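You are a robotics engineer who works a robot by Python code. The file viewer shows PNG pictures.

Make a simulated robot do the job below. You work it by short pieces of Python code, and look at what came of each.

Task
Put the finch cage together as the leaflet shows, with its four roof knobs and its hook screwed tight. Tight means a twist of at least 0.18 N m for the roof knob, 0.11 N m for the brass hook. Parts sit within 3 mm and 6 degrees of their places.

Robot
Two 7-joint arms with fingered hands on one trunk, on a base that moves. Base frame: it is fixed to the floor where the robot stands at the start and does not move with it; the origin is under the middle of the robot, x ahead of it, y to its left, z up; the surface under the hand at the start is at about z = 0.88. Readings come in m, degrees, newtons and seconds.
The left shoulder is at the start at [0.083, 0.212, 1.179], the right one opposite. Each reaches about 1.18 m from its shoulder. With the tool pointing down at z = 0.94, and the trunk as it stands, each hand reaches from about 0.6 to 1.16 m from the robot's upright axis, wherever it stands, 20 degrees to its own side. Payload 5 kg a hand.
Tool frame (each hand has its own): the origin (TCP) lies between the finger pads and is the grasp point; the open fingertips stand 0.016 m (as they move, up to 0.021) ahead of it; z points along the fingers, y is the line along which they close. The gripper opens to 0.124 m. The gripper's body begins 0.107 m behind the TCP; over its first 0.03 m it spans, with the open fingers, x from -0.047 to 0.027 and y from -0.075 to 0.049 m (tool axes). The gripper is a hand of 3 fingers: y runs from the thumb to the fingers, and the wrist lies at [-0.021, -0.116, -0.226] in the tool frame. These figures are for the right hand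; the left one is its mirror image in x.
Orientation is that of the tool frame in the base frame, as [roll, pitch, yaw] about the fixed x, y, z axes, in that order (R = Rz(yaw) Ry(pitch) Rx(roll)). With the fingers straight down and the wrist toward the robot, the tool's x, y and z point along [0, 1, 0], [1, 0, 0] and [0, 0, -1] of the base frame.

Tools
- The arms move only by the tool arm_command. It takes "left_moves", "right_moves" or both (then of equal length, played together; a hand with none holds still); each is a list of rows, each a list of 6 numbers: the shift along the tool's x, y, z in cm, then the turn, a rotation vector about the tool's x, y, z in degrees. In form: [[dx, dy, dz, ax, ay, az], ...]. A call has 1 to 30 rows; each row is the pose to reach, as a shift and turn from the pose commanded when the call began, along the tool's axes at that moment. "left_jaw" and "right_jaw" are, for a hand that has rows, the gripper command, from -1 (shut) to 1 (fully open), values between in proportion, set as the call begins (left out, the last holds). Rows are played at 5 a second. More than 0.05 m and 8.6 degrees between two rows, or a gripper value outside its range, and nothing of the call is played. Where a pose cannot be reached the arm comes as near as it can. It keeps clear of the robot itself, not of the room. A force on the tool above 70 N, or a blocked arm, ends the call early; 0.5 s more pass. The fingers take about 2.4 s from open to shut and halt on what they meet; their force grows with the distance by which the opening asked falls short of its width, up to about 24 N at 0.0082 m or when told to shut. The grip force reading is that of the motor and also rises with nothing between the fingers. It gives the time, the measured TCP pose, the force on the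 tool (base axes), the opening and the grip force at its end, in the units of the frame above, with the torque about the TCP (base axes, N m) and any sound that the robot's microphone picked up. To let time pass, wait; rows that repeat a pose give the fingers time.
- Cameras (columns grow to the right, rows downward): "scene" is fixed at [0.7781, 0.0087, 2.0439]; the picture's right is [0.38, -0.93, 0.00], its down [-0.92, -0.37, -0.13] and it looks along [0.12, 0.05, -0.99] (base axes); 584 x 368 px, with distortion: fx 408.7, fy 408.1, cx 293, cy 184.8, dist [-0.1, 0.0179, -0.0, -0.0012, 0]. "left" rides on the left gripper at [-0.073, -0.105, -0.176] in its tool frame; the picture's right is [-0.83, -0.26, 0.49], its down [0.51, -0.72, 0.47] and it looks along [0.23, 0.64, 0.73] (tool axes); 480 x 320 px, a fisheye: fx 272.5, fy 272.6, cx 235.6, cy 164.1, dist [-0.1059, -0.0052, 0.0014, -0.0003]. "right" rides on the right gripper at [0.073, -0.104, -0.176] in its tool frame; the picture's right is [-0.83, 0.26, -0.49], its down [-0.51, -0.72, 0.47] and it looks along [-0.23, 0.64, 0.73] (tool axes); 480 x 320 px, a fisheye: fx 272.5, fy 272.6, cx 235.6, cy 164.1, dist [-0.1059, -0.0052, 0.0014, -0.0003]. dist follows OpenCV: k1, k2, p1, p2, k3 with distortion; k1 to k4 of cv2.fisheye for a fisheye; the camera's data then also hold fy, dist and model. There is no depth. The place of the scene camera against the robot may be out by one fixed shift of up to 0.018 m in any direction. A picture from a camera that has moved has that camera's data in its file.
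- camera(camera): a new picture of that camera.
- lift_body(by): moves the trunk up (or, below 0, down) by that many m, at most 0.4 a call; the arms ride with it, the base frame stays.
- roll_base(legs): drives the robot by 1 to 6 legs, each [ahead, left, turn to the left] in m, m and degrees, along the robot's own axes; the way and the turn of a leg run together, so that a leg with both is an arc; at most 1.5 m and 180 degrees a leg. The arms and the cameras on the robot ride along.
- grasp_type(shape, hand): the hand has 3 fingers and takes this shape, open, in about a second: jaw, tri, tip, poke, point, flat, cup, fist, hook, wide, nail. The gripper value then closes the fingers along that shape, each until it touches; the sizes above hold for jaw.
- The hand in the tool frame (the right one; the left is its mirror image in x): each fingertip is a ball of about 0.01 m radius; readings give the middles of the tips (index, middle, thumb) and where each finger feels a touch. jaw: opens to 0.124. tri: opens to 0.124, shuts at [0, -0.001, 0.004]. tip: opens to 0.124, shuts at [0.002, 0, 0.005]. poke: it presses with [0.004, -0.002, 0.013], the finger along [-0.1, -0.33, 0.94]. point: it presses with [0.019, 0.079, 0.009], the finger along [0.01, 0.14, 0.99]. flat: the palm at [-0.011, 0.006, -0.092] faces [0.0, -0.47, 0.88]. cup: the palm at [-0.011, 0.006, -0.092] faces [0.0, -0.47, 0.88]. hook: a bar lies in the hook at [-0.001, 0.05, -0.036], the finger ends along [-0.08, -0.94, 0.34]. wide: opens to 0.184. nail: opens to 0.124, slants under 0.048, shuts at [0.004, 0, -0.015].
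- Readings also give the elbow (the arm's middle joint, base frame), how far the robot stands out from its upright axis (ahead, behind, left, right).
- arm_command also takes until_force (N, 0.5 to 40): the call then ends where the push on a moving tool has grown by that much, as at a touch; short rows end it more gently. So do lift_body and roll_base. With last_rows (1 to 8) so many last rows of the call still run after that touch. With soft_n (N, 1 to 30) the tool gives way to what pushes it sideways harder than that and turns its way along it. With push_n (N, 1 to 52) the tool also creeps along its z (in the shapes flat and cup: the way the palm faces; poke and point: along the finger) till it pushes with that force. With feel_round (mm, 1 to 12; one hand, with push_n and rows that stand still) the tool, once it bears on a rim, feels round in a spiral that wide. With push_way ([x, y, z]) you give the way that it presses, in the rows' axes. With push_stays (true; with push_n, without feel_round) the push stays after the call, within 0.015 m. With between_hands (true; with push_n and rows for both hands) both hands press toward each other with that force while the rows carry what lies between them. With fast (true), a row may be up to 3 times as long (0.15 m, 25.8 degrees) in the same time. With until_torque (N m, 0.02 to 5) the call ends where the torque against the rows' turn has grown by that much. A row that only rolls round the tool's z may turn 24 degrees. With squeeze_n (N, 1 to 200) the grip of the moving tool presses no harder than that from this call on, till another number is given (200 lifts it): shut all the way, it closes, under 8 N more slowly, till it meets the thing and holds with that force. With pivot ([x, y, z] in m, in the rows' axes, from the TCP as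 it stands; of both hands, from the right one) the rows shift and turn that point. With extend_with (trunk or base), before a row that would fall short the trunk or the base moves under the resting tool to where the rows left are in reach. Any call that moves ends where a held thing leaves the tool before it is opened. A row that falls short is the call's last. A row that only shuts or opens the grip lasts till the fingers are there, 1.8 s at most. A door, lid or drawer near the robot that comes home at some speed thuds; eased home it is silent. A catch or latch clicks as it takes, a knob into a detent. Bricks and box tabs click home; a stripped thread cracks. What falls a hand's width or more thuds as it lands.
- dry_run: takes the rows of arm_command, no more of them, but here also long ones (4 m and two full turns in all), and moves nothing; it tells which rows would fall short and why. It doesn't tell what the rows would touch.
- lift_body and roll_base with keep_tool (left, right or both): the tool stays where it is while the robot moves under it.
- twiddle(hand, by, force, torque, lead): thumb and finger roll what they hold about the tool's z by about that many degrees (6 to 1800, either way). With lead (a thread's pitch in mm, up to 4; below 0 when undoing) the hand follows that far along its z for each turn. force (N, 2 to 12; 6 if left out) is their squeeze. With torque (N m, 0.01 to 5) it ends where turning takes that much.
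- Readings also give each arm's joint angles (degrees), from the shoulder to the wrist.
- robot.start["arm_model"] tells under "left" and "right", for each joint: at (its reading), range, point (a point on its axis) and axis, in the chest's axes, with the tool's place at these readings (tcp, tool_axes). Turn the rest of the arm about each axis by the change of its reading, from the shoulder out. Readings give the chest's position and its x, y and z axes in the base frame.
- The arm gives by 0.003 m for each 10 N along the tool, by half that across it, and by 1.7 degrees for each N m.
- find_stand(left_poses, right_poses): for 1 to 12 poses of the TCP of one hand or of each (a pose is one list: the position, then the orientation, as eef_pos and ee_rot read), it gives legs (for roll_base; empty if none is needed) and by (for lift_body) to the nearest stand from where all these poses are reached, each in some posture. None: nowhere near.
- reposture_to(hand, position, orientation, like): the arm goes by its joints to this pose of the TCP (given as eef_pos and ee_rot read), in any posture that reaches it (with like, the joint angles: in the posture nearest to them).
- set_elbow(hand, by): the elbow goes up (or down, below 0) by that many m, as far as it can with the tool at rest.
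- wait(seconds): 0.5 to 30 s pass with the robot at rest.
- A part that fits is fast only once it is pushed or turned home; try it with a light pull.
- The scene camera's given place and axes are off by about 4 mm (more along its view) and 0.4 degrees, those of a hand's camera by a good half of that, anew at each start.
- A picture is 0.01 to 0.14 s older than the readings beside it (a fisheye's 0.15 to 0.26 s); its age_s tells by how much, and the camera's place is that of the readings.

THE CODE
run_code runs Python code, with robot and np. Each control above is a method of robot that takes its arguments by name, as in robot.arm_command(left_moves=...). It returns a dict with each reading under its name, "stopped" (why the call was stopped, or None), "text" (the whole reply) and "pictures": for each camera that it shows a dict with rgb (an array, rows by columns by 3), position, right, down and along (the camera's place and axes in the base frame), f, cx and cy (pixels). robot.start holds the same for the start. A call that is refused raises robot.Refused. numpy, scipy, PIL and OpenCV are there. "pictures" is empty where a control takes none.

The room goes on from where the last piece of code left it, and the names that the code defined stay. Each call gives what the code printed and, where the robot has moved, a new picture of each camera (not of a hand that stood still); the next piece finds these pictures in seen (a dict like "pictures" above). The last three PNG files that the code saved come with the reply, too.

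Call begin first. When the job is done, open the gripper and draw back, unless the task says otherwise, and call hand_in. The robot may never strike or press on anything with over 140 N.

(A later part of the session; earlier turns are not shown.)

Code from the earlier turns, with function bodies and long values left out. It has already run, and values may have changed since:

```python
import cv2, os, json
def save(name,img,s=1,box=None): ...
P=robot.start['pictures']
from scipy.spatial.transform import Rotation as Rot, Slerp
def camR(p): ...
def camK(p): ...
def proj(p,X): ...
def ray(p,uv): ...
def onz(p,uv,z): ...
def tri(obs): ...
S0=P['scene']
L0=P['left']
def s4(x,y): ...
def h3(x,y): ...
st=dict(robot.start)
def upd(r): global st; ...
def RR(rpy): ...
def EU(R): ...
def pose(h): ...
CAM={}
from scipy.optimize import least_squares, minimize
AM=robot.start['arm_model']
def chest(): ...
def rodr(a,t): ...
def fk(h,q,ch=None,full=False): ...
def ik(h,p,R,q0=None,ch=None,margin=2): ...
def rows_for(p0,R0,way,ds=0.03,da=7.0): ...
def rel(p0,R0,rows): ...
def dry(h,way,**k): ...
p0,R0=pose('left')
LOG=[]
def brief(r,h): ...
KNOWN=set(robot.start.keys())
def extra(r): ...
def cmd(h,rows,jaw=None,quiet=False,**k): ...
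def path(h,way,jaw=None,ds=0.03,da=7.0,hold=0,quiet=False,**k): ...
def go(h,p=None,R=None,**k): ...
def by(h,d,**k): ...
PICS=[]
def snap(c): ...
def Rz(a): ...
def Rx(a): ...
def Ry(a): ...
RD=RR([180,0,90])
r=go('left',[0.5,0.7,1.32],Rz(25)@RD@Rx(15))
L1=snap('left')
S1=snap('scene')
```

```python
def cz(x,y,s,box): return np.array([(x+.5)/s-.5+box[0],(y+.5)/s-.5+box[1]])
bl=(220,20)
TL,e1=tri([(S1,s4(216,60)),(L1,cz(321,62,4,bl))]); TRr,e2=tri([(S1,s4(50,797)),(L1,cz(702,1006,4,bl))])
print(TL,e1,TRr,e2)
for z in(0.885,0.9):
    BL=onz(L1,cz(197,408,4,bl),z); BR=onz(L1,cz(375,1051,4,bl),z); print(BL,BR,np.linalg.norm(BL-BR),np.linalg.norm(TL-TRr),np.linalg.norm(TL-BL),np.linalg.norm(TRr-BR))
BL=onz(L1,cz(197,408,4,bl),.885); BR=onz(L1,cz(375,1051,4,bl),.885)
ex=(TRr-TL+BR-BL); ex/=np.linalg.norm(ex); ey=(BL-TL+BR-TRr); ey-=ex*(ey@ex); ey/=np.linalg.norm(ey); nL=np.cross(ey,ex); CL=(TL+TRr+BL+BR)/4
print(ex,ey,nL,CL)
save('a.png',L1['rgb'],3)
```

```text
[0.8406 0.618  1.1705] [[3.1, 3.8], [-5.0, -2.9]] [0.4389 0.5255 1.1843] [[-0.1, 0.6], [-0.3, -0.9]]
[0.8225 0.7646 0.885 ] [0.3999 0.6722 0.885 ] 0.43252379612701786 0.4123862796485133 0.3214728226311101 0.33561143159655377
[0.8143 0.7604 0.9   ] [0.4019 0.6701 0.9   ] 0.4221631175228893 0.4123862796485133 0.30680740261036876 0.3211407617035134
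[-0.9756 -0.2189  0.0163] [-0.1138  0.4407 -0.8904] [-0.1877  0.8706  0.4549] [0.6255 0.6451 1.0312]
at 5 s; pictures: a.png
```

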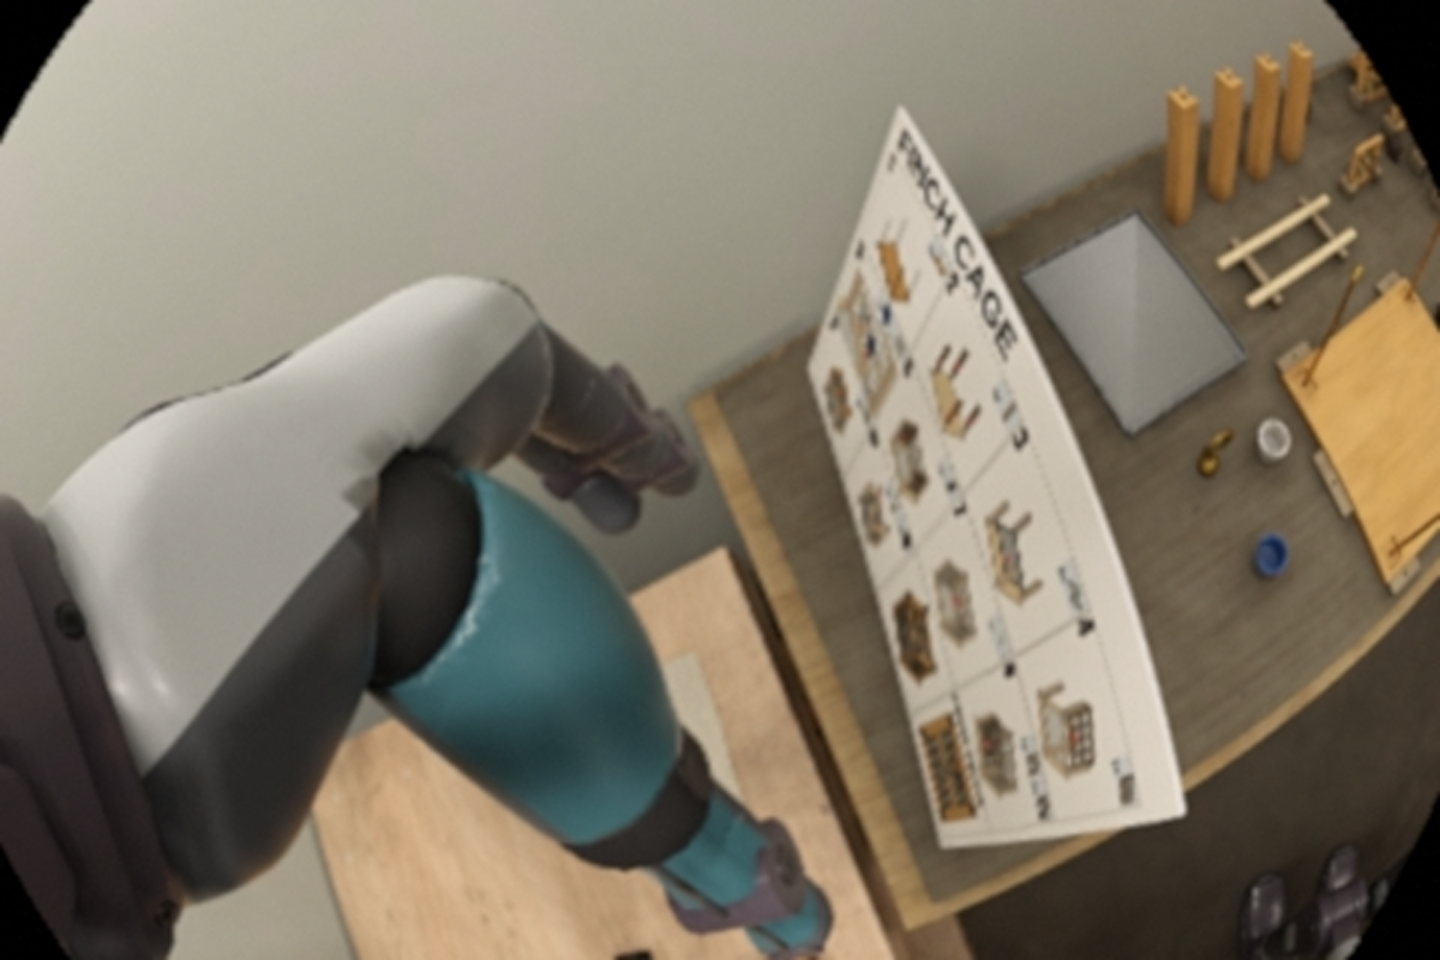

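```python
TA=22.2; RT=Rz(TA-90)   # table axes: u right, v away
def toT(X): return np.asarray(X)@RT
def frT(X): return np.asarray(X)@RT.T
print(RT, toT(np.array([TL,TRr,BL,BR])))
def hand_spheres(h):
    s=[([0,.071,.004],.013),([0,-.072,.002],.013),([0,.07,-.04],.027),([0,.05,-.08],.035),([0,.0,-.11],.04),([0,-.04,-.14],.042),([0,-.065,-.04],.02),([0,-.05,-.09],.028),([-.021,-.083,-.18],.05),([-.021,-.116,-.226],.055),([.073,-.104,-.176],.03)]
    C=np.array([a for a,b in s],float); 
    if h=='left': C[:,0]*=-1
    return C,np.array([b for a,b in s])
def arm_spheres(h,q,ch=None):
    p,R,J=fk(h,q,ch,True); C,r=hand_spheres(h)
    A=np.r_[np.linspace(J[5],J[3],8),np.linspace(J[3],J[1],6)]
    return np.r_[C@R.T+p,A],np.r_[r,np.full(14,.065)]
def boxd(X,c,R,hs):
    d=np.abs((X-c)@R)-hs; return np.linalg.norm(np.maximum(d,0),axis=-1)+np.minimum(d.max(-1),0)
RLf=np.array([ex,ey,np.cross(ex,ey)]).T
def env_d(X):
    T=toT(X)
    return np.min([boxd(X,CL,RLf,np.array([.22,.17,.006])),X[:,2]-0.88,1.09-T[:,1]],axis=0)
def campose(h,p,R):
    return dict(P[h],position=p+R@CAM[h][0],right=R@CAM[h][1][:,0],down=R@CAM[h][1][:,1],along=R@CAM[h][1][:,2],rgb=None)
def view_ik(h,tgt,n,d,px,envf,q0,ch=None,clr=0.03,wn=1.0,wq=0.0003):
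    rg=np.array(AM[h]['range']); lo,hi=rg[:,0]+6,rg[:,1]-6; q0=np.clip(q0,lo+.1,hi-.1)
    rc=camR(P[h]).T@ray(P[h],px)
    def f(q):
        p,R=fk(h,q,ch); c=p+R@CAM[h][0]; w=tgt-c; dist=np.linalg.norm(w)
        X,r=arm_spheres(h,q,ch)
        return np.r_[(w/dist-R@CAM[h][1]@rc)*2,(dist-d)*8,(-w/dist-n)*wn,np.minimum(envf(X)-r-clr,0)*40,(q-q0)*wq]
    s=least_squares(f,q0,bounds=(lo,hi),max_nfev=100); q=s.x
    p,R=fk(h,q,ch); c=campose(h,p,R); w=c['position']-tgt; X,r=arm_spheres(h,q,ch)
    return q,s.cost,dict(d=round(np.linalg.norm(w),3),obl=round(np.degrees(np.arccos(w@n/np.linalg.norm(w)))),px=proj(c,tgt).round(),clr=round((envf(X)-r).min(),3),p=p,rpy=EU(R).round())
rng=np.random.default_rng(0)
qn=np.array(st['left_joint angles'])
for name,t,d in [('all',CL,.27),('farTop',CL-.1*ex-.05*ey,.17),('nearTop',CL+.1*ex-.05*ey,.17),('farBot',CL-.1*ex+.09*ey,.17),('nearBot',CL+.1*ex+.09*ey,.17)]:
    res=[view_ik('left',t,nL,d,(340,150),env_d,qn+(rng.normal(0,35,7) if i else 0)) for i in range(5)]
    print(name)
    for q,c,i in sorted(res,key=lambda a:a[1])[:3]: print('  ',q.round(),round(c,3),i)
```

```text
[[ 0.3778  0.9259  0.    ]
 [-0.9259  0.3778 -0.    ]
 [-0.      0.      1.    ]] [[-0.2546  1.0118  1.1705]
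 [-0.3207  0.6049  1.1843]
 [-0.3972  1.0504  0.885 ]
 [-0.4713  0.6243  0.885 ]]
all
   [ 152.   85. -133.   54.  147. -105.   33.] 0.003 {'d': np.float64(0.276), 'obl': 3, 'px': array([343., 150.]), 'clr': np.float64(0.03), 'p': array([0.5245, 0.7282, 1.0236]), 'rpy': array([-96.,  26., 164.])}
   [ 134.   87. -110.   55.  143. -107.   42.] 0.003 {'d': np.float64(0.276), 'obl': 3, 'px': array([343., 150.]), 'clr': np.float64(0.03), 'p': array([0.5204, 0.7233, 1.0312]), 'rpy': array([-94.,  21., 168.])}
   [ 127.   88. -100.   58.  142. -109.   52.] 0.003 {'d': np.float64(0.276), 'obl': 3, 'px': array([343., 150.]), 'clr': np.float64(0.03), 'p': array([0.5161, 0.7161, 1.043 ]), 'rpy': array([-91.,  14., 173.])}
farTop
   [128.  71. -93.  46. 115. -94.  11.] 0.158 {'d': np.float64(0.208), 'obl': 22, 'px': array([376., 148.]), 'clr': np.float64(0.028), 'p': array([0.6696, 0.7396, 1.0169]), 'rpy': array([-138.,   25.,  126.])}
   [ 137.   71. -110.   46.  123.  -88.    6.] 0.158 {'d': np.float64(0.208), 'obl': 22, 'px': array([376., 148.]), 'clr': np.float64(0.028), 'p': array([0.6771, 0.7425, 1.0145]), 'rpy': array([-142.,   26.,  122.])}
   [ 146.   70. -127.   47.  137.  -77.   -9.] 0.158 {'d': np.float64(0.208), 'obl': 22, 'px': array([376., 148.]), 'clr': np.float64(0.028), 'p': array([0.7036, 0.7501, 1.0107]), 'rpy': array([-157.,   30.,  108.])}
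nearTop
   [ 136.   98.  -95.   84.  112. -104.   36.] 0.158 {'d': np.float64(0.208), 'obl': 22, 'px': array([376., 148.]), 'clr': np.float64(0.028), 'p': array([0.4512, 0.6844, 1.0326]), 'rpy': array([-125.,   18.,  138.])}
   [134. 101. -96.  85. 125. -67. -18.] 0.158 {'d': np.float64(0.208), 'obl': 22, 'px': array([376., 148.]), 'clr': np.float64(0.028), 'p': array([0.5536, 0.712 , 1.0221]), 'rpy': array([178.,  27.,  84.])}
   [ 119.   99.  -81.   84.  115. -101.   34.] 0.158 {'d': np.float64(0.208), 'obl': 22, 'px': array([376., 148.]), 'clr': np.float64(0.028), 'p': array([0.4524, 0.6852, 1.0317]), 'rpy': array([-126.,   18.,  137.])}
farBot
   [105.  74. -72.  44. 124. -69. -39.] 0.249 {'d': np.float64(0.218), 'obl': 34, 'px': array([340., 153.]), 'clr': np.float64(0.028), 'p': array([0.7174, 0.8035, 0.9247]), 'rpy': array([179.,  19.,  82.])}
   [ 129.   74. -111.   46.  141.  -63.  -43.] 0.252 {'d': np.float64(0.215), 'obl': 35, 'px': array([339., 154.]), 'clr': np.float64(0.029), 'p': array([0.7176, 0.8024, 0.9249]), 'rpy': array([179.,  18.,  83.])}
   [ 118.   76.  -85.   51.  112. -109.   65.] 0.285 {'d': np.float64(0.234), 'obl': 31, 'px': array([343., 144.]), 'clr': np.float64(0.027), 'p': array([0.6092, 0.7256, 0.9857]), 'rpy': array([-114.,   -5.,  174.])}
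nearBot
   [108.  94. -86.  69. 135. -70. -47.] 0.195 {'d': np.float64(0.226), 'obl': 21, 'px': array([367., 147.]), 'clr': np.float64(0.028), 'p': array([0.5514, 0.7786, 0.9245]), 'rpy': array([180.,  21.,  72.])}
   [ 124.  102.  -92.   87.  114. -109.   76.] 0.247 {'d': np.float64(0.224), 'obl': 31, 'px': array([353., 145.]), 'clr': np.float64(0.027), 'p': array([0.4094, 0.6813, 0.9855]), 'rpy': array([-114.,   -9.,  174.])}
   [111.  93. -80.  76. 110. -75. -36.] 0.285 {'d': np.float64(0.218), 'obl': 36, 'px': array([358., 135.]), 'clr': np.float64(0.028), 'p': array([0.548 , 0.7787, 0.9422]), 'rpy': array([-166.,    8.,   71.])}
at 5 s; pictures: none, as the robot has not moved
```

```python
def jpath(h,qs,n=8):
    q0=np.array(st[h+'_joint angles'],float); out=[]
    for q in qs:
        out+= [q0+(q-q0)*i/n for i in range(1,n+1)]; q0=q
    return out
def clr(h,q,envf): X,r=arm_spheres(h,q); d=envf(X)-r; return round(d.min(),3),int(d.argmin())
qa,c,i=view_ik('left',CL,nL,.27,(350,150),env_d,np.array([134,87,-100,55,130,-90,10.]),clr=0.05); print(qa,i)
qm=np.array([150,92,-92,62,100,-105,20.]); print(fk('left',qm)[0])
for q in jpath('left',[qm,qa],5): print(q.round(),fk('left',q)[0],clr('left',q,env_d))
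print(dry('left',[fk('left',q) for q in jpath('left',[qm,qa],5)]))
```

```text
[ 126.9705   80.8366 -103.7217   45.0111  137.791  -102.8426    8.9715] {'d': np.float64(0.282), 'obl': 6, 'px': array([357., 150.]), 'clr': np.float64(0.05), 'p': array([0.5456, 0.7623, 1.0018]), 'rpy': array([-117.,   38.,  141.])}
[0.4848 0.8301 1.1348]
[ 163.   86.  -89.   85.   87. -113.   24.] [0.514  0.705  1.2805] (np.float64(0.167), 0)
[ 160.   88.  -90.   79.   90. -111.   23.] [0.5145 0.7351 1.2439] (np.float64(0.174), 0)
[ 156.   89.  -90.   73.   93. -109.   22.] [0.51   0.766  1.2071] (np.float64(0.183), 0)
[ 153.   90.  -91.   68.   97. -107.   21.] [0.5002 0.7977 1.1705] (np.float64(0.195), 0)
[ 150.   92.  -92.   62.  100. -105.   20.] [0.4848 0.8301 1.1348] (np.float64(0.201), 0)
[ 145.   90.  -94.   59.  108. -105.   18.] [0.5006 0.8125 1.1081] (np.float64(0.17), 0)
[ 141.   88.  -97.   55.  115. -104.   16.] [0.5142 0.7967 1.0815] (np.float64(0.136), 0)
[ 136.   85.  -99.   52.  123. -104.   13.] [0.526  0.783  1.0551] (np.float64(0.104), 0)
[ 132.   83. -101.   48.  130. -103.   11.] [0.5364 0.7716 1.0286] (np.float64(0.075), 0)
[ 127.   81. -104.   45.  138. -103.    9.] [0.5456 0.7623 1.0018] (np.float64(0.05), 0)
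every row is in reach
left fingertips at the last pose, as now bent (base frame): [[0.599, 0.756, 0.956], [0.583, 0.768, 0.94], [0.493, 0.761, 1.052]]
at 5 s; pictures: scene
```

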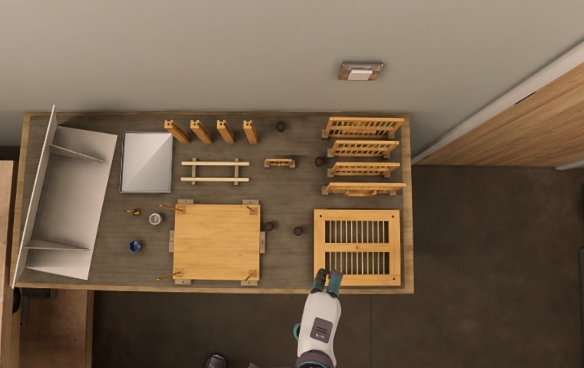

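```python
r=path('left',[fk('left',q) for q in jpath('left',[qm],6)],jaw=0.0)
print(st['left_joint angles'],st['left_elbow'])
L2=snap('left'); save('a.png',L2['rgb'],3)
```

```text
t=7.5 stop=None left p=[0.4847, 0.8303, 1.1335] r=[-144.1, 24.2, 134.9] F=[-1.3, 0.5, 0.9] T=[0.0, 0.0, 0.0] w=0.0622 g=0.0 left joints allow a turn about the tool's z of: [60.0, -30.0]
[148.2, 91.7, -89.6, 61.4, 99.8, -105.5, 19.9] [0.1011, 0.6872, 1.1899]
at 7 s; pictures: scene, left, a.png
```

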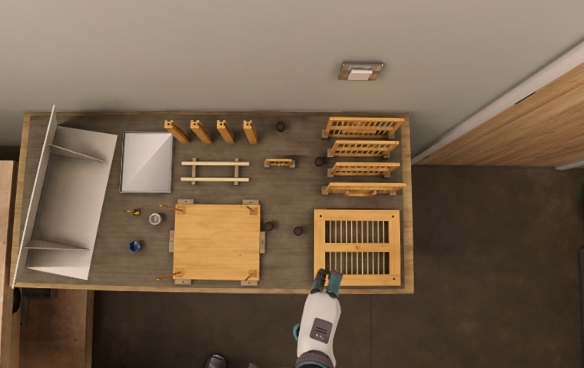

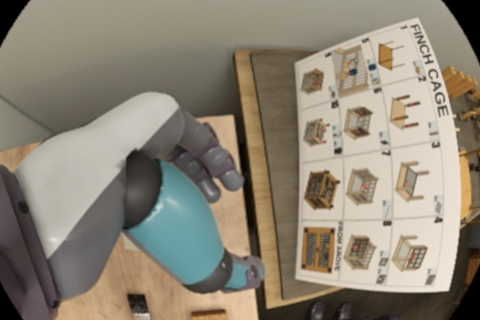

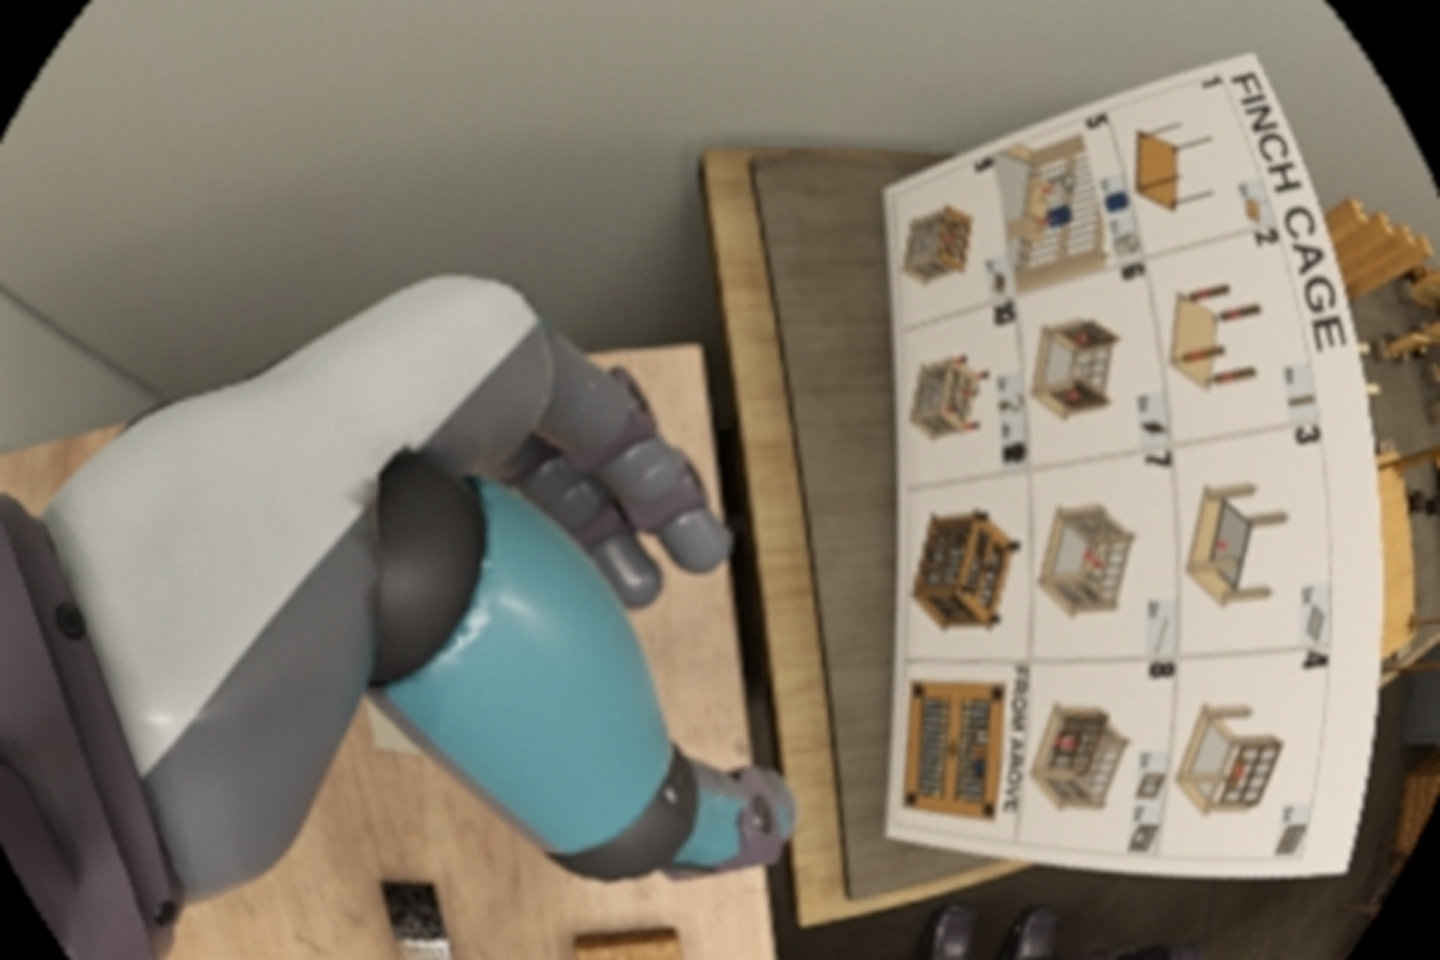

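```python
TL,e=tri([(L1,cz(321,62,4,bl)),(L2,h3(1253,54))]);print(TL,e)
TRr,e=tri([(L1,cz(702,1006,4,bl)),(L2,h3(1346,873))]);print(TRr,e)
BL,e=tri([(L1,cz(197,408,4,bl)),(L2,h3(885,190))]);print(BL,e)
BR,e=tri([(L1,cz(375,1051,4,bl)),(L2,h3(887,835))]);print(BR,e)
ex=(TRr-TL+BR-BL); ex/=np.linalg.norm(ex); ey=(BL-TL+BR-TRr); ey-=ex*(ey@ex); ey/=np.linalg.norm(ey); nL=np.cross(ey,ex); CL=(TL+TRr+BL+BR)/4
RLf=np.array([ex,ey,np.cross(ex,ey)]).T
print(ex,ey,nL,CL,np.linalg.norm(TL-TRr),np.linalg.norm(TL-BL))
def rect(p,c,ax,ay,x0,x1,y0,y1,res):
    xs=np.arange(x0,x1,res); ys=np.arange(y0,y1,res)
    X=c+xs[None,:,None]*ax+ys[:,None,None]*ay; m=proj(p,X).astype(np.float32)
    return cv2.remap(p['rgb'],m[...,0],m[...,1],cv2.INTER_CUBIC)
qa,c,i=view_ik('left',CL,nL,.25,(350,155),env_d,np.array(st['left_joint angles']),clr=0.04); print(qa,i)
cs=[clr('left',q,env_d)[0] for q in jpath('left',[qa],6)]; print(cs)
if min(cs)>0.03:
    r=path('left',[fk('left',q) for q in jpath('left',[qa],6)],ds=.02,da=5)
    L3=snap('left'); save('a.png',rect(L3,CL,ex,ey,-.22,.22,-.17,.17,.00028))
```

```text
[0.8446 0.6112 1.1555] [[0.2, 0.2], [-0.0, -0.3]]
[0.4331 0.5199 1.1563] [[-0.1, 0.6], [0.2, -0.6]]
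[0.8131 0.76   0.8982] [[0.4, 0.7], [-0.0, -0.9]]
[0.4023 0.67   0.9004] [[0.0, -0.2], [-0.1, 0.2]]
[-0.9766 -0.2152  0.0036] [-0.1131  0.4987 -0.8594] [-0.1832  0.8396  0.5113] [0.6233 0.6403 1.0276] 0.42144084938149773 0.29893354153000795
[ 131.6519   86.0941 -101.5059   57.3188  127.948  -104.2329   32.2448] {'d': np.float64(0.266), 'obl': 7, 'px': array([360., 155.]), 'clr': np.float64(0.039), 'p': array([0.5279, 0.7351, 1.015 ]), 'rpy': array([-110.,   23.,  153.])}
[np.float64(0.176), np.float64(0.15), np.float64(0.12), np.float64(0.092), np.float64(0.065), np.float64(0.039)]
t=10.2 stop=None left p=[0.5271, 0.7356, 1.0157] r=[-110.6, 23.1, 153.0] F=[-0.1, 0.2, -0.5] T=[0.03, 0.04, -0.01] w=0.0622 g=0.0 left joints allow a turn about the tool's z of: [50.0, -30.0]
at 10 s; pictures: scene, left, a.png
```

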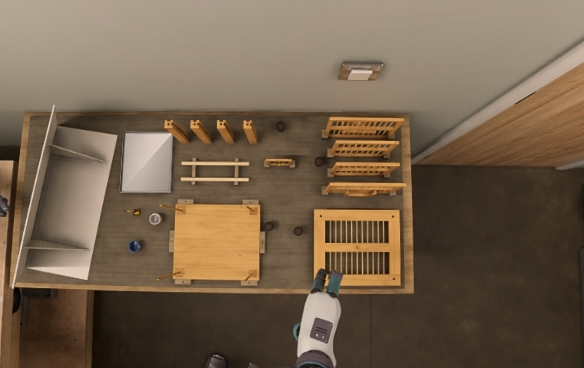

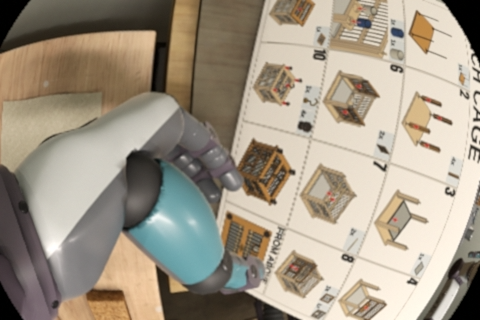

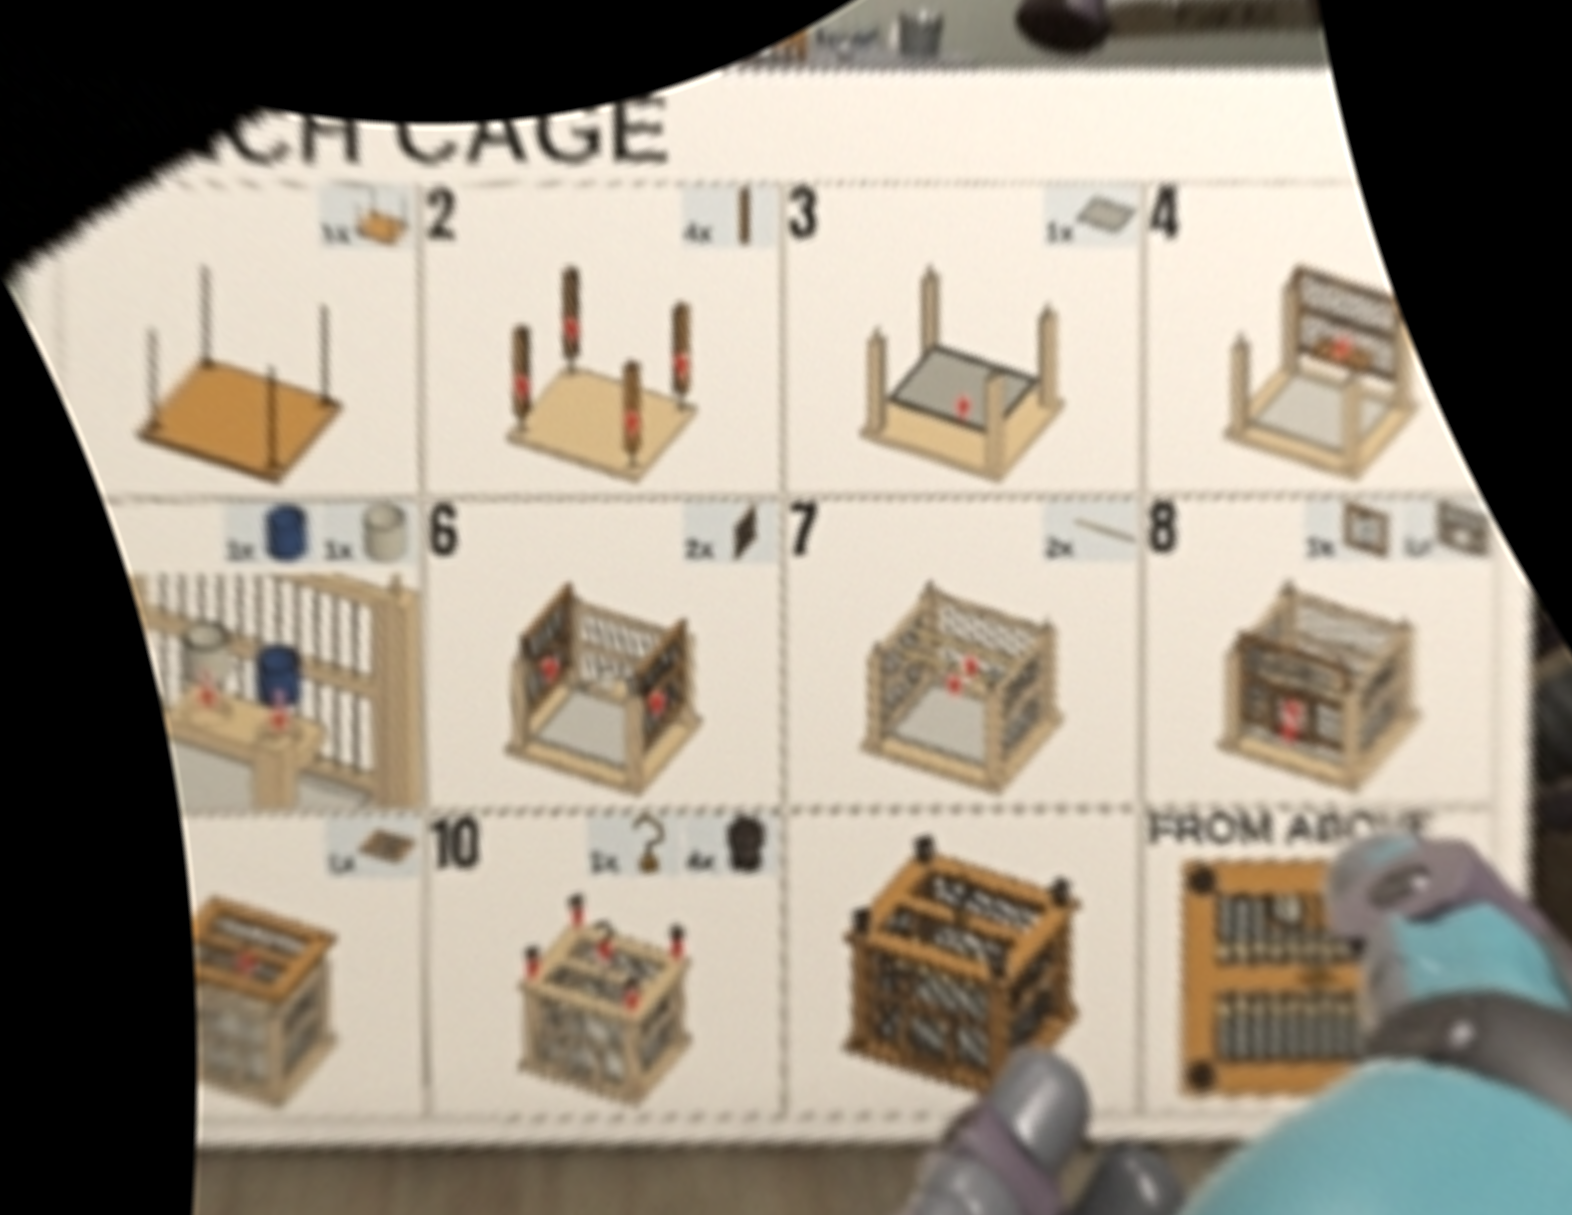

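```python
r=upd(robot.arm_command(left_moves=rel(*pose('left'),rows_for(*pose('left'),[(pose('left')[0]+0.05*nL,pose('left')[1])]))))
r=upd(robot.grasp_type(shape='fist',hand='left')); print(brief(r,'left'),r['left_fingertips'])
SH={'left':'fist','right':'jaw'}
def hand_spheres(h):
    if SH[h]=='fist': s=[([0,.02,-.04],.036),([0,-.03,-.05],.035)]
    else: s=[([0,.071,.004],.013),([0,-.072,.002],.013),([0,.07,-.04],.027),([0,-.065,-.04],.02)]
    s+=[([0,.03,-.08],.035),([0,.0,-.11],.04),([0,-.04,-.14],.042),([0,-.05,-.09],.028),([-.021,-.083,-.18],.05),([-.021,-.116,-.226],.055),([.073,-.104,-.176],.03)]
    C=np.array([a for a,b in s],float); 
    if h=='left': C[:,0]*=-1
    return C,np.array([b for a,b in s])
def cell(i):
    r_,c_=divmod(i-1,4); return CL+ex*(-0.1515+0.101*c_)+ey*(-0.075+0.087*r_)
qn=np.array(st['left_joint angles']); VQ={}
for i in (5,6,7,8,4,12,11,10):
    res=[view_ik('left',cell(i),nL,.15,(350,130),env_d,qn+(rng.normal(0,30,7) if k else 0),clr=.022,wn=.6,wq=0.0008) for k in range(3)]
    q,c,inf=min(res,key=lambda a:a[1]); VQ[i]=q; print(i,q.round(),round(c,3),inf)
```

```text
t=12.6 stop=None left p=[0.5168, 0.7775, 1.0416] r=[-110.9, 23.2, 153.0] F=[0.6, -0.9, 0.7] T=[-0.02, -0.02, 0.02] w=0.0 g=0.0 [[-0.0093, -0.0068, -0.0643], [0.0135, -0.0098, -0.0634], [-0.0266, 0.0261, -0.025]]
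5 [119.  58. -84.  24. 107. -90. -13.] 0.056 {'d': np.float64(0.17), 'obl': 25, 'px': array([365., 126.]), 'clr': np.float64(0.021), 'p': array([0.7291, 0.7659, 0.939 ]), 'rpy': array([-148.,   20.,  110.])}
6 [ 128.   75. -102.   53.  114. -109.   26.] 0.056 {'d': np.float64(0.171), 'obl': 25, 'px': array([365., 125.]), 'clr': np.float64(0.021), 'p': array([0.5696, 0.7123, 0.9726]), 'rpy': array([-115.,    8.,  137.])}
7 [ 129.   90.  -99.   74.  112. -106.   30.] 0.056 {'d': np.float64(0.171), 'obl': 25, 'px': array([365., 125.]), 'clr': np.float64(0.021), 'p': array([0.4759, 0.6948, 0.9678]), 'rpy': array([-118.,   10.,  134.])}
8 [ 117.  110.  -93.   97.  149. -109.   93.] 0.026 {'d': np.float64(0.158), 'obl': 5, 'px': array([372., 121.]), 'clr': np.float64(0.021), 'p': array([0.3561, 0.5661, 1.0454]), 'rpy': array([-82., -20., 178.])}
4 [ 132.  102.  -90.   96.  110. -106.   32.] 0.056 {'d': np.float64(0.171), 'obl': 25, 'px': array([365., 125.]), 'clr': np.float64(0.021), 'p': array([0.4052, 0.6421, 1.0292]), 'rpy': array([-127.,   15.,  126.])}
12 [ 111.  107.  -98.   89.  146. -109.   83.] 0.024 {'d': np.float64(0.158), 'obl': 7, 'px': array([371., 121.]), 'clr': np.float64(0.021), 'p': array([0.3476, 0.6099, 0.9748]), 'rpy': array([-82., -22., 178.])}
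11 [ 105.   93.  -81.   77.  114. -108.   60.] 0.074 {'d': np.float64(0.177), 'obl': 28, 'px': array([362., 127.]), 'clr': np.float64(0.021), 'p': array([0.4425, 0.6914, 0.9408]), 'rpy': array([-111.,   -9.,  161.])}
10 [ 123.   80. -100.   57.  118. -107.   51.] 0.088 {'d': np.float64(0.186), 'obl': 26, 'px': array([352., 124.]), 'clr': np.float64(0.019), 'p': array([0.5456, 0.7134, 0.9399]), 'rpy': array([-110.,   -3.,  161.])}
at 13 s; pictures: scene, left
```

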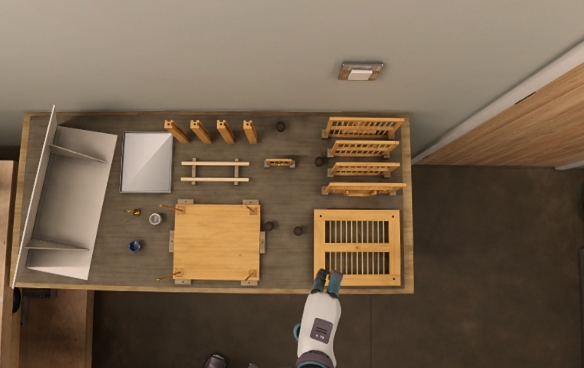

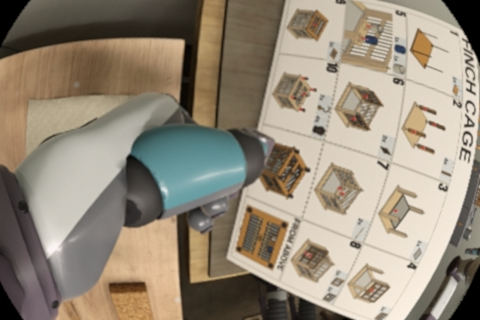

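```python
LV={}
def visit(i,back=0.03):
    p,R=fk('left',VQ[i]); p0,R0=pose('left')
    way=[(p0+back*nL+[0,0,.01],R0),(p+back*nL+[0,0,.01],R),(p,R)]
    q=np.array(st['left_joint angles']); m=1
    for pp,RRr in rows_for(p0,R0,way):
        q,ep,er=ik('left',pp,RRr,q); m=min(m,clr('left',q,env_d)[0])
    print('min clr',m)
    if m<0.015: return None
    r=path('left',way,ds=.02,da=5,until_force=5)
    LV[i]=snap('left'); return LV[i]
ims=[]
for i in (7,6,5):
    p=visit(i)
    if p is None or st['stopped']: break
    save(f'c{i}.png',rect(p,cell(i),ex,ey,-.075,.075,-.055,.055,.00012))
```

```text
min clr 0.021
t=20.7 stop=None left p=[0.4761, 0.6953, 0.9682] r=[-117.5, 10.3, 134.1] F=[-0.3, -1.1, -0.6] T=[-0.01, -0.02, -0.02] w=0.0 g=0.1 left joints allow a turn about the tool's z of: [80.0, -30.0]
min clr 0.025
t=27.9 stop=None left p=[0.5687, 0.7146, 0.9776] r=[-114.9, 8.4, 136.8] F=[-0.2, -0.5, -0.2] T=[0.04, -0.04, -0.01] w=0.0 g=0.0 left joints allow a turn about the tool's z of: [60.0, -40.0]
min clr -0.01
at 28 s; pictures: scene, left, c7.png, c6.png
```

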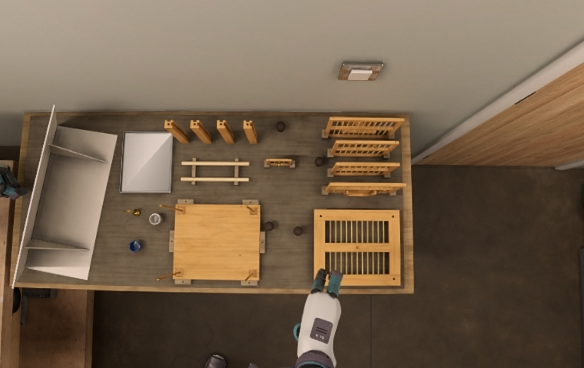

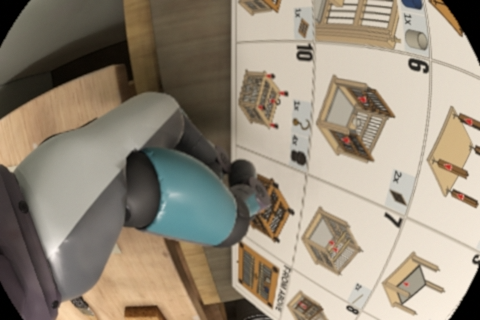

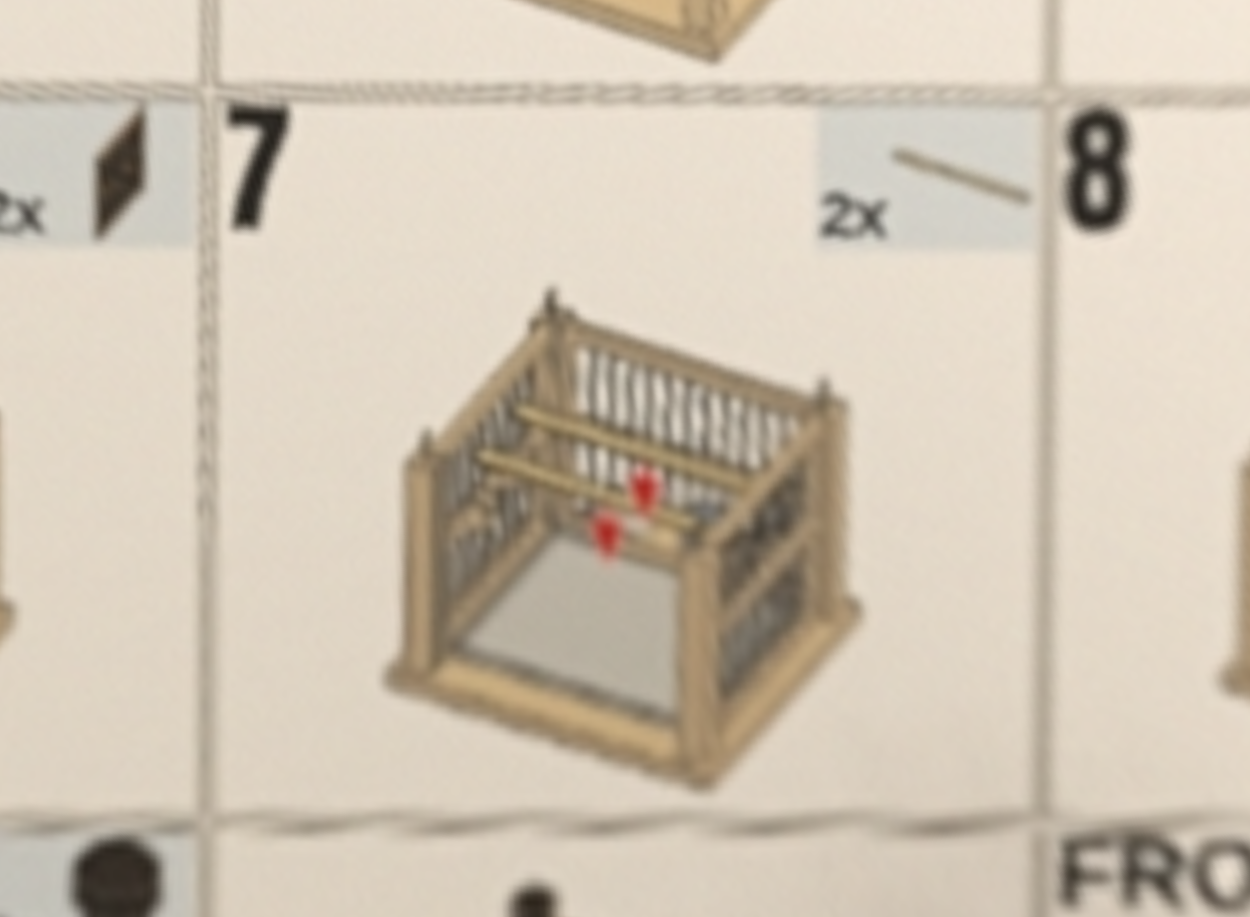

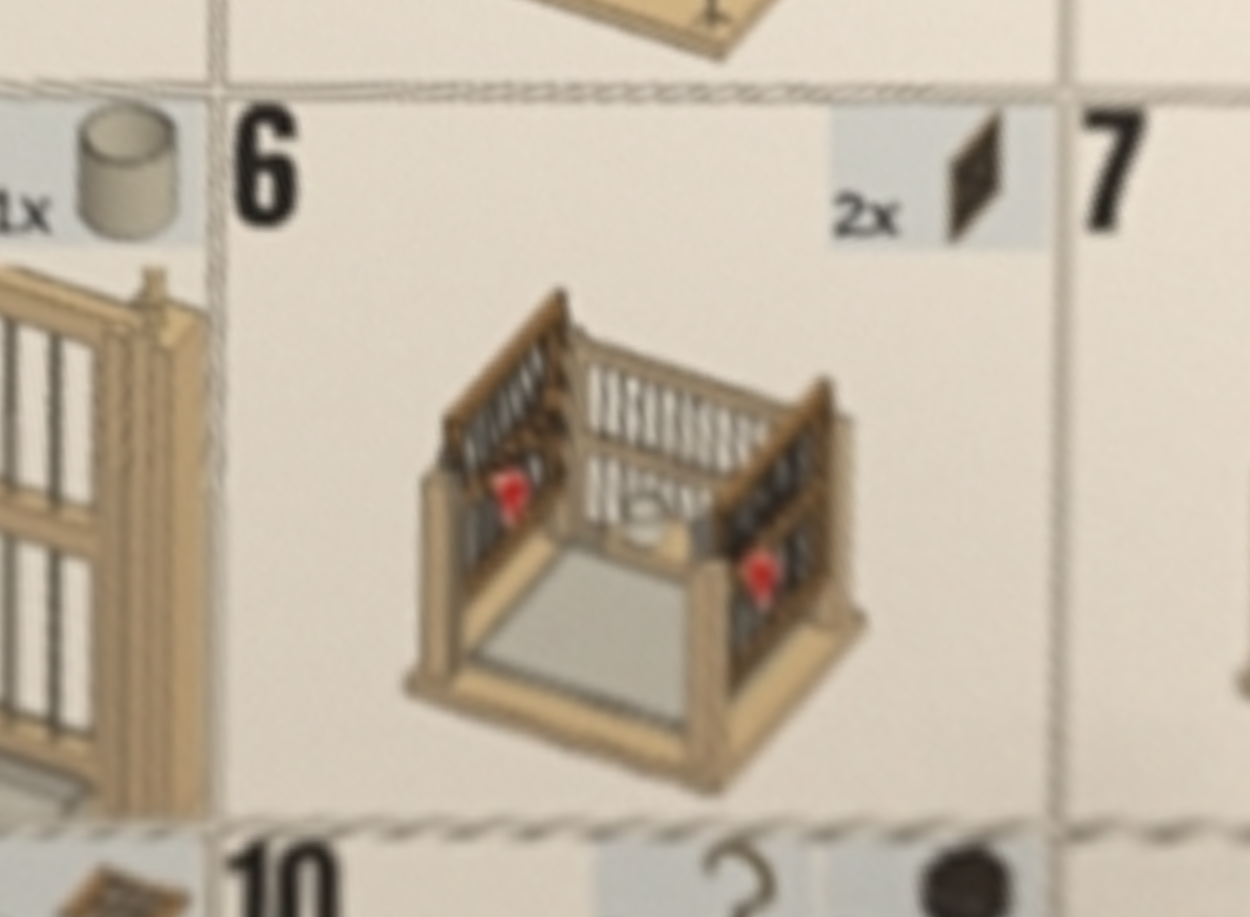

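```python
q,c,inf=view_ik('left',cell(5),nL,.19,(350,90),env_d,np.array(st['left_joint angles']),clr=.035,wn=.3,wq=0.003); print(q,inf); VQ[5]=q
p=visit(5)
if p is not None: save('c5.png',rect(p,cell(5),ex,ey,-.075,.075,-.055,.055,.00012)); save('c2.png',rect(p,cell(2),ex,ey,-.145,.075,-.055,.055,.00015))
save('c10.png',rect(LV[6],cell(10),ex,ey,-.075,.075,-.055,.055,.00012))
```

```text
[ 125.0366   64.7171  -95.4481   35.5092  111.199  -106.7144   19.7248] {'d': np.float64(0.195), 'obl': 26, 'px': array([354.,  90.]), 'clr': np.float64(0.035), 'p': array([0.6487, 0.7322, 0.9871]), 'rpy': array([-121.,   12.,  139.])}
min clr 0.035
t=34.4 stop=None left p=[0.6503, 0.733, 0.986] r=[-121.0, 11.7, 138.7] F=[-0.7, -0.2, 0.1] T=[-0.01, 0.0, -0.02] w=0.0 g=0.0 left joints allow a turn about the tool's z of: [40.0, -40.0]
at 34 s; pictures: scene, left, c5.png, c2.png, c10.png
```

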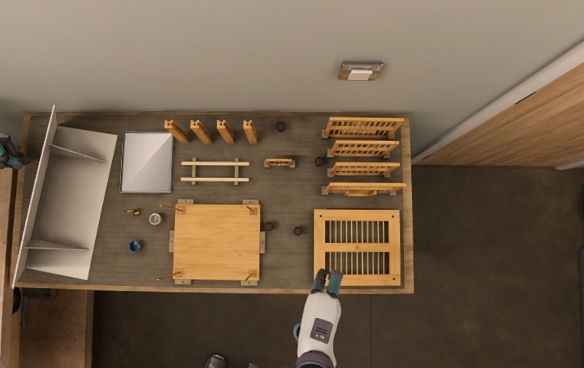

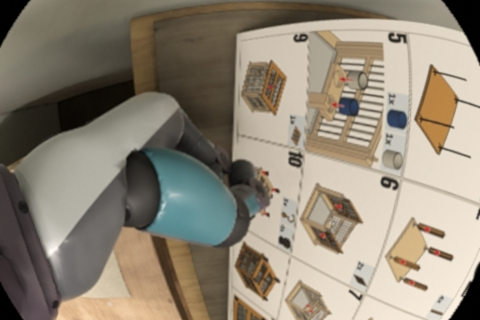

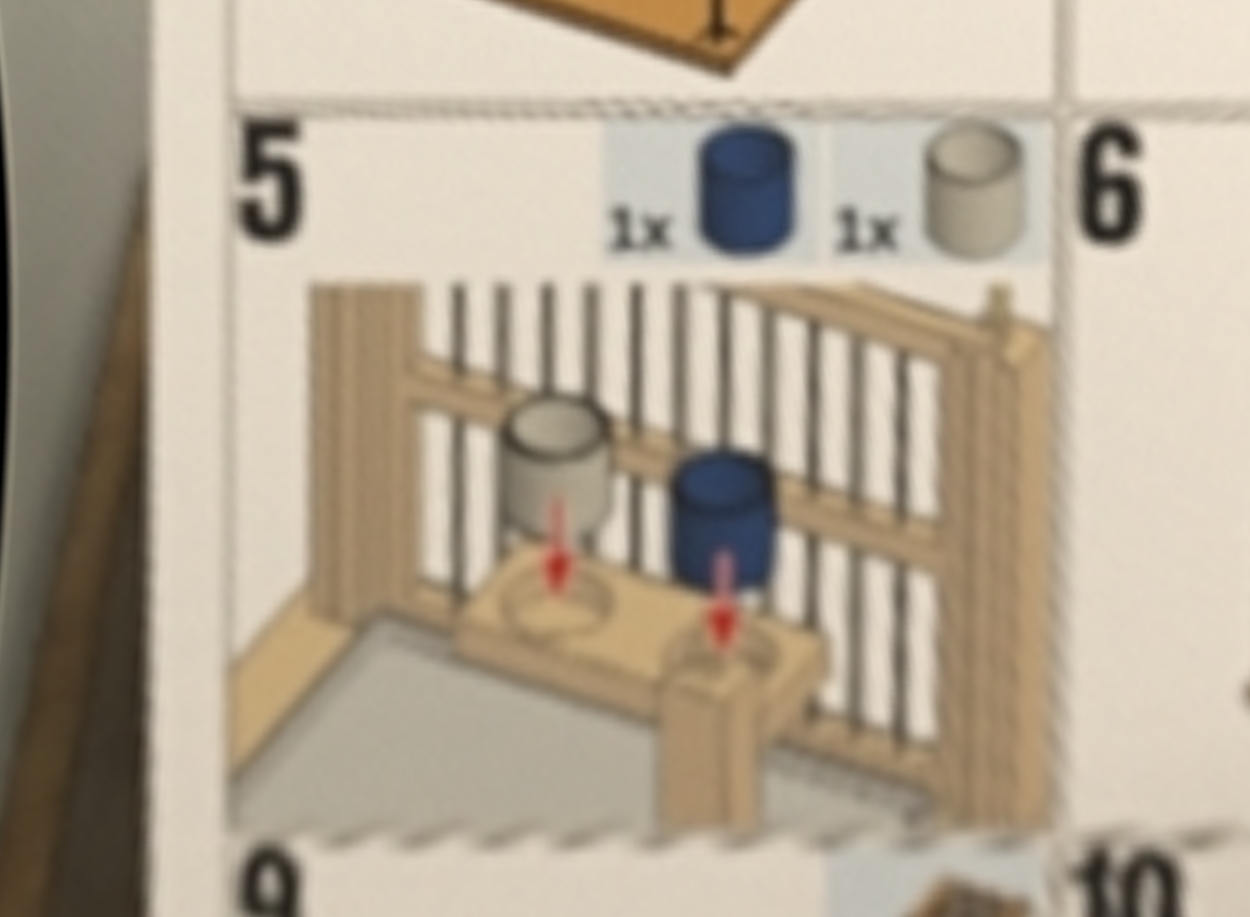

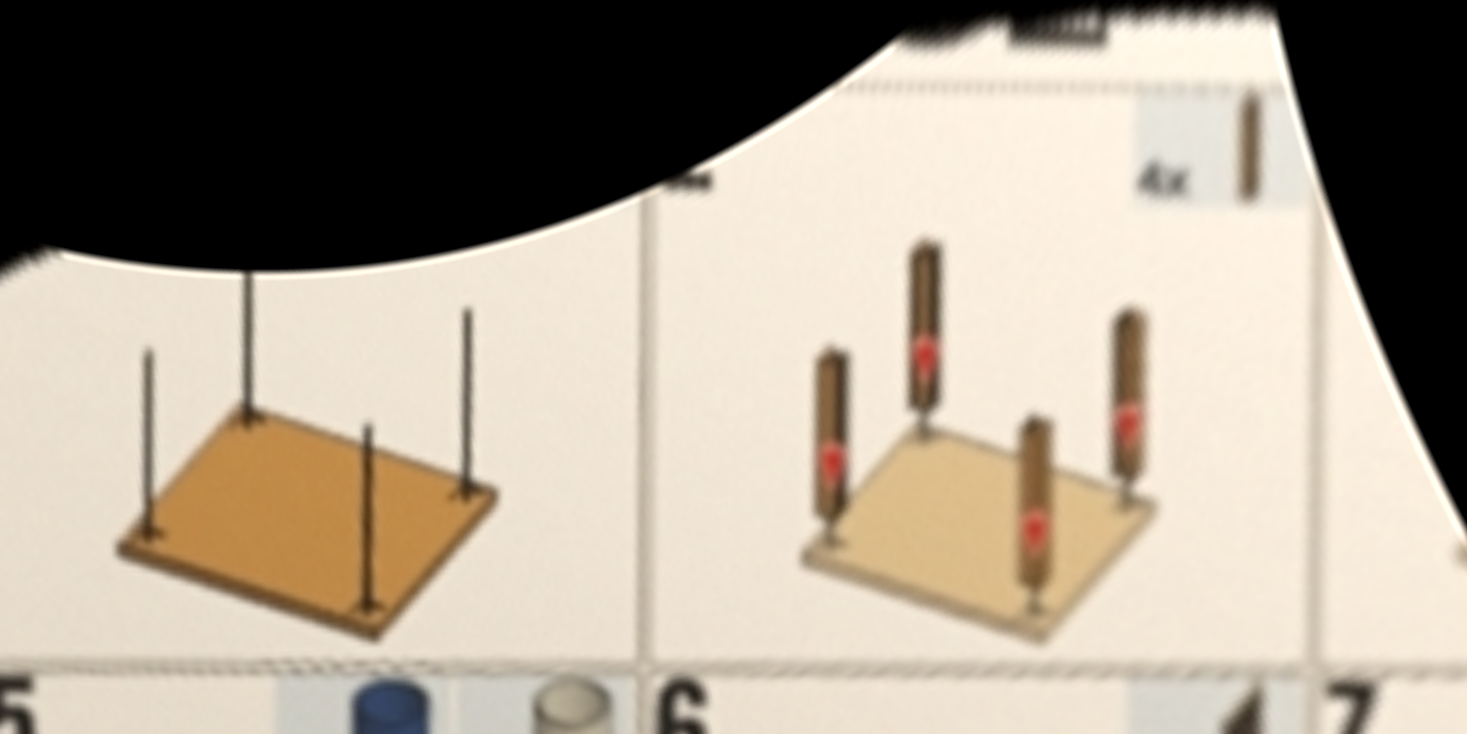

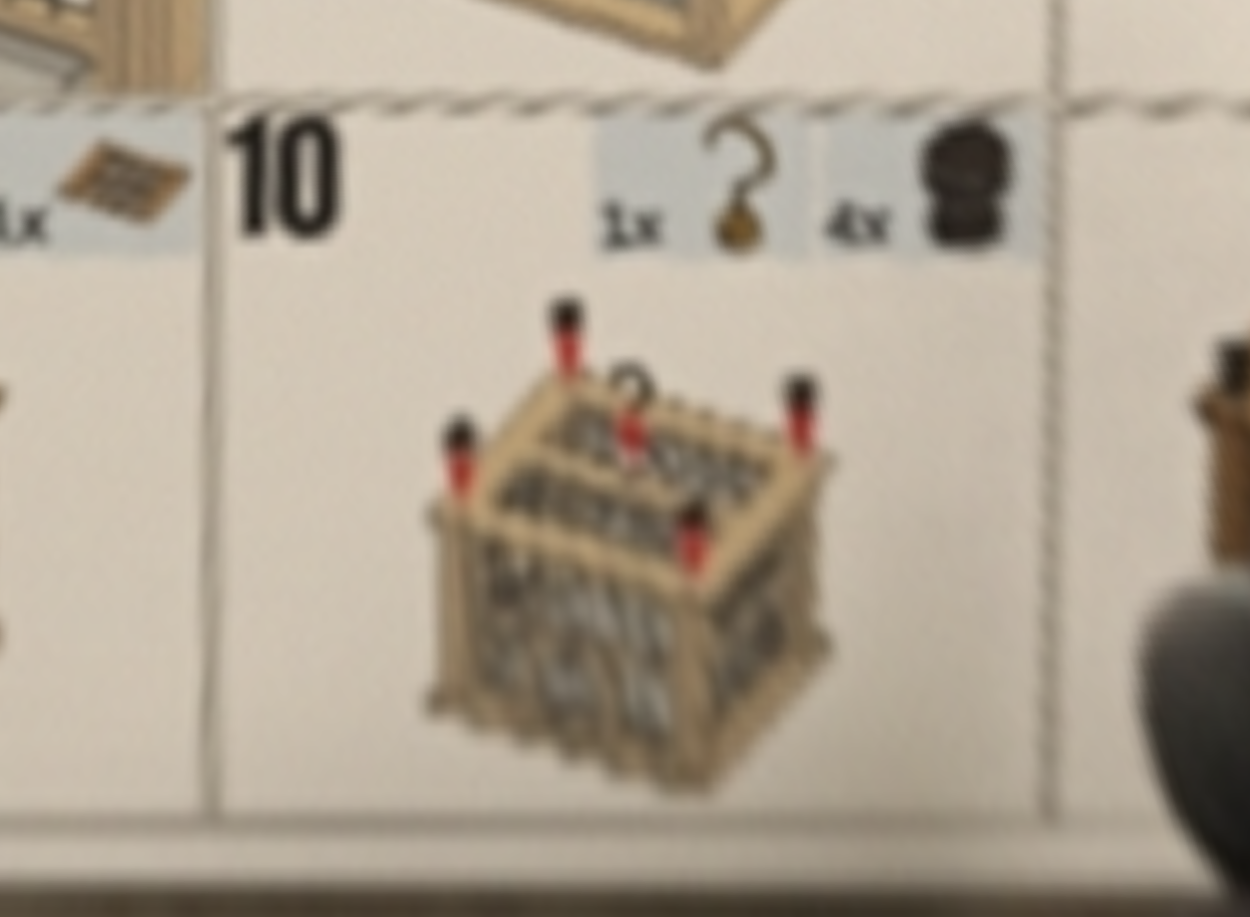

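```python
for i in (4,8,12):
    p=visit(i,back=0.04)
    if p is None or st['stopped']: break
    save(f'c{i}.png',rect(p,cell(i),ex,ey,-.1,.06,-.055,.055,.00012))
```

```text
min clr 0.022
t=49.2 stop=None left p=[0.4021, 0.6404, 1.0313] r=[-127.4, 15.3, 125.4] F=[-0.4, -0.5, 0.1] T=[-0.02, 0.01, -0.02] w=0.0 g=0.1 left joints allow a turn about the tool's z of: [90.0, -30.0]
min clr 0.021
t=56.9 stop=None left p=[0.3575, 0.5682, 1.0422] r=[-81.8, -19.8, 178.4] F=[-0.2, -0.9, -0.2] T=[0.0, -0.01, 0.05] w=0.0 g=0.0 left joints allow a turn about the tool's z of: [130.0, -20.0]
min clr 0.013
at 57 s; pictures: scene, left, c4.png, c8.png
```

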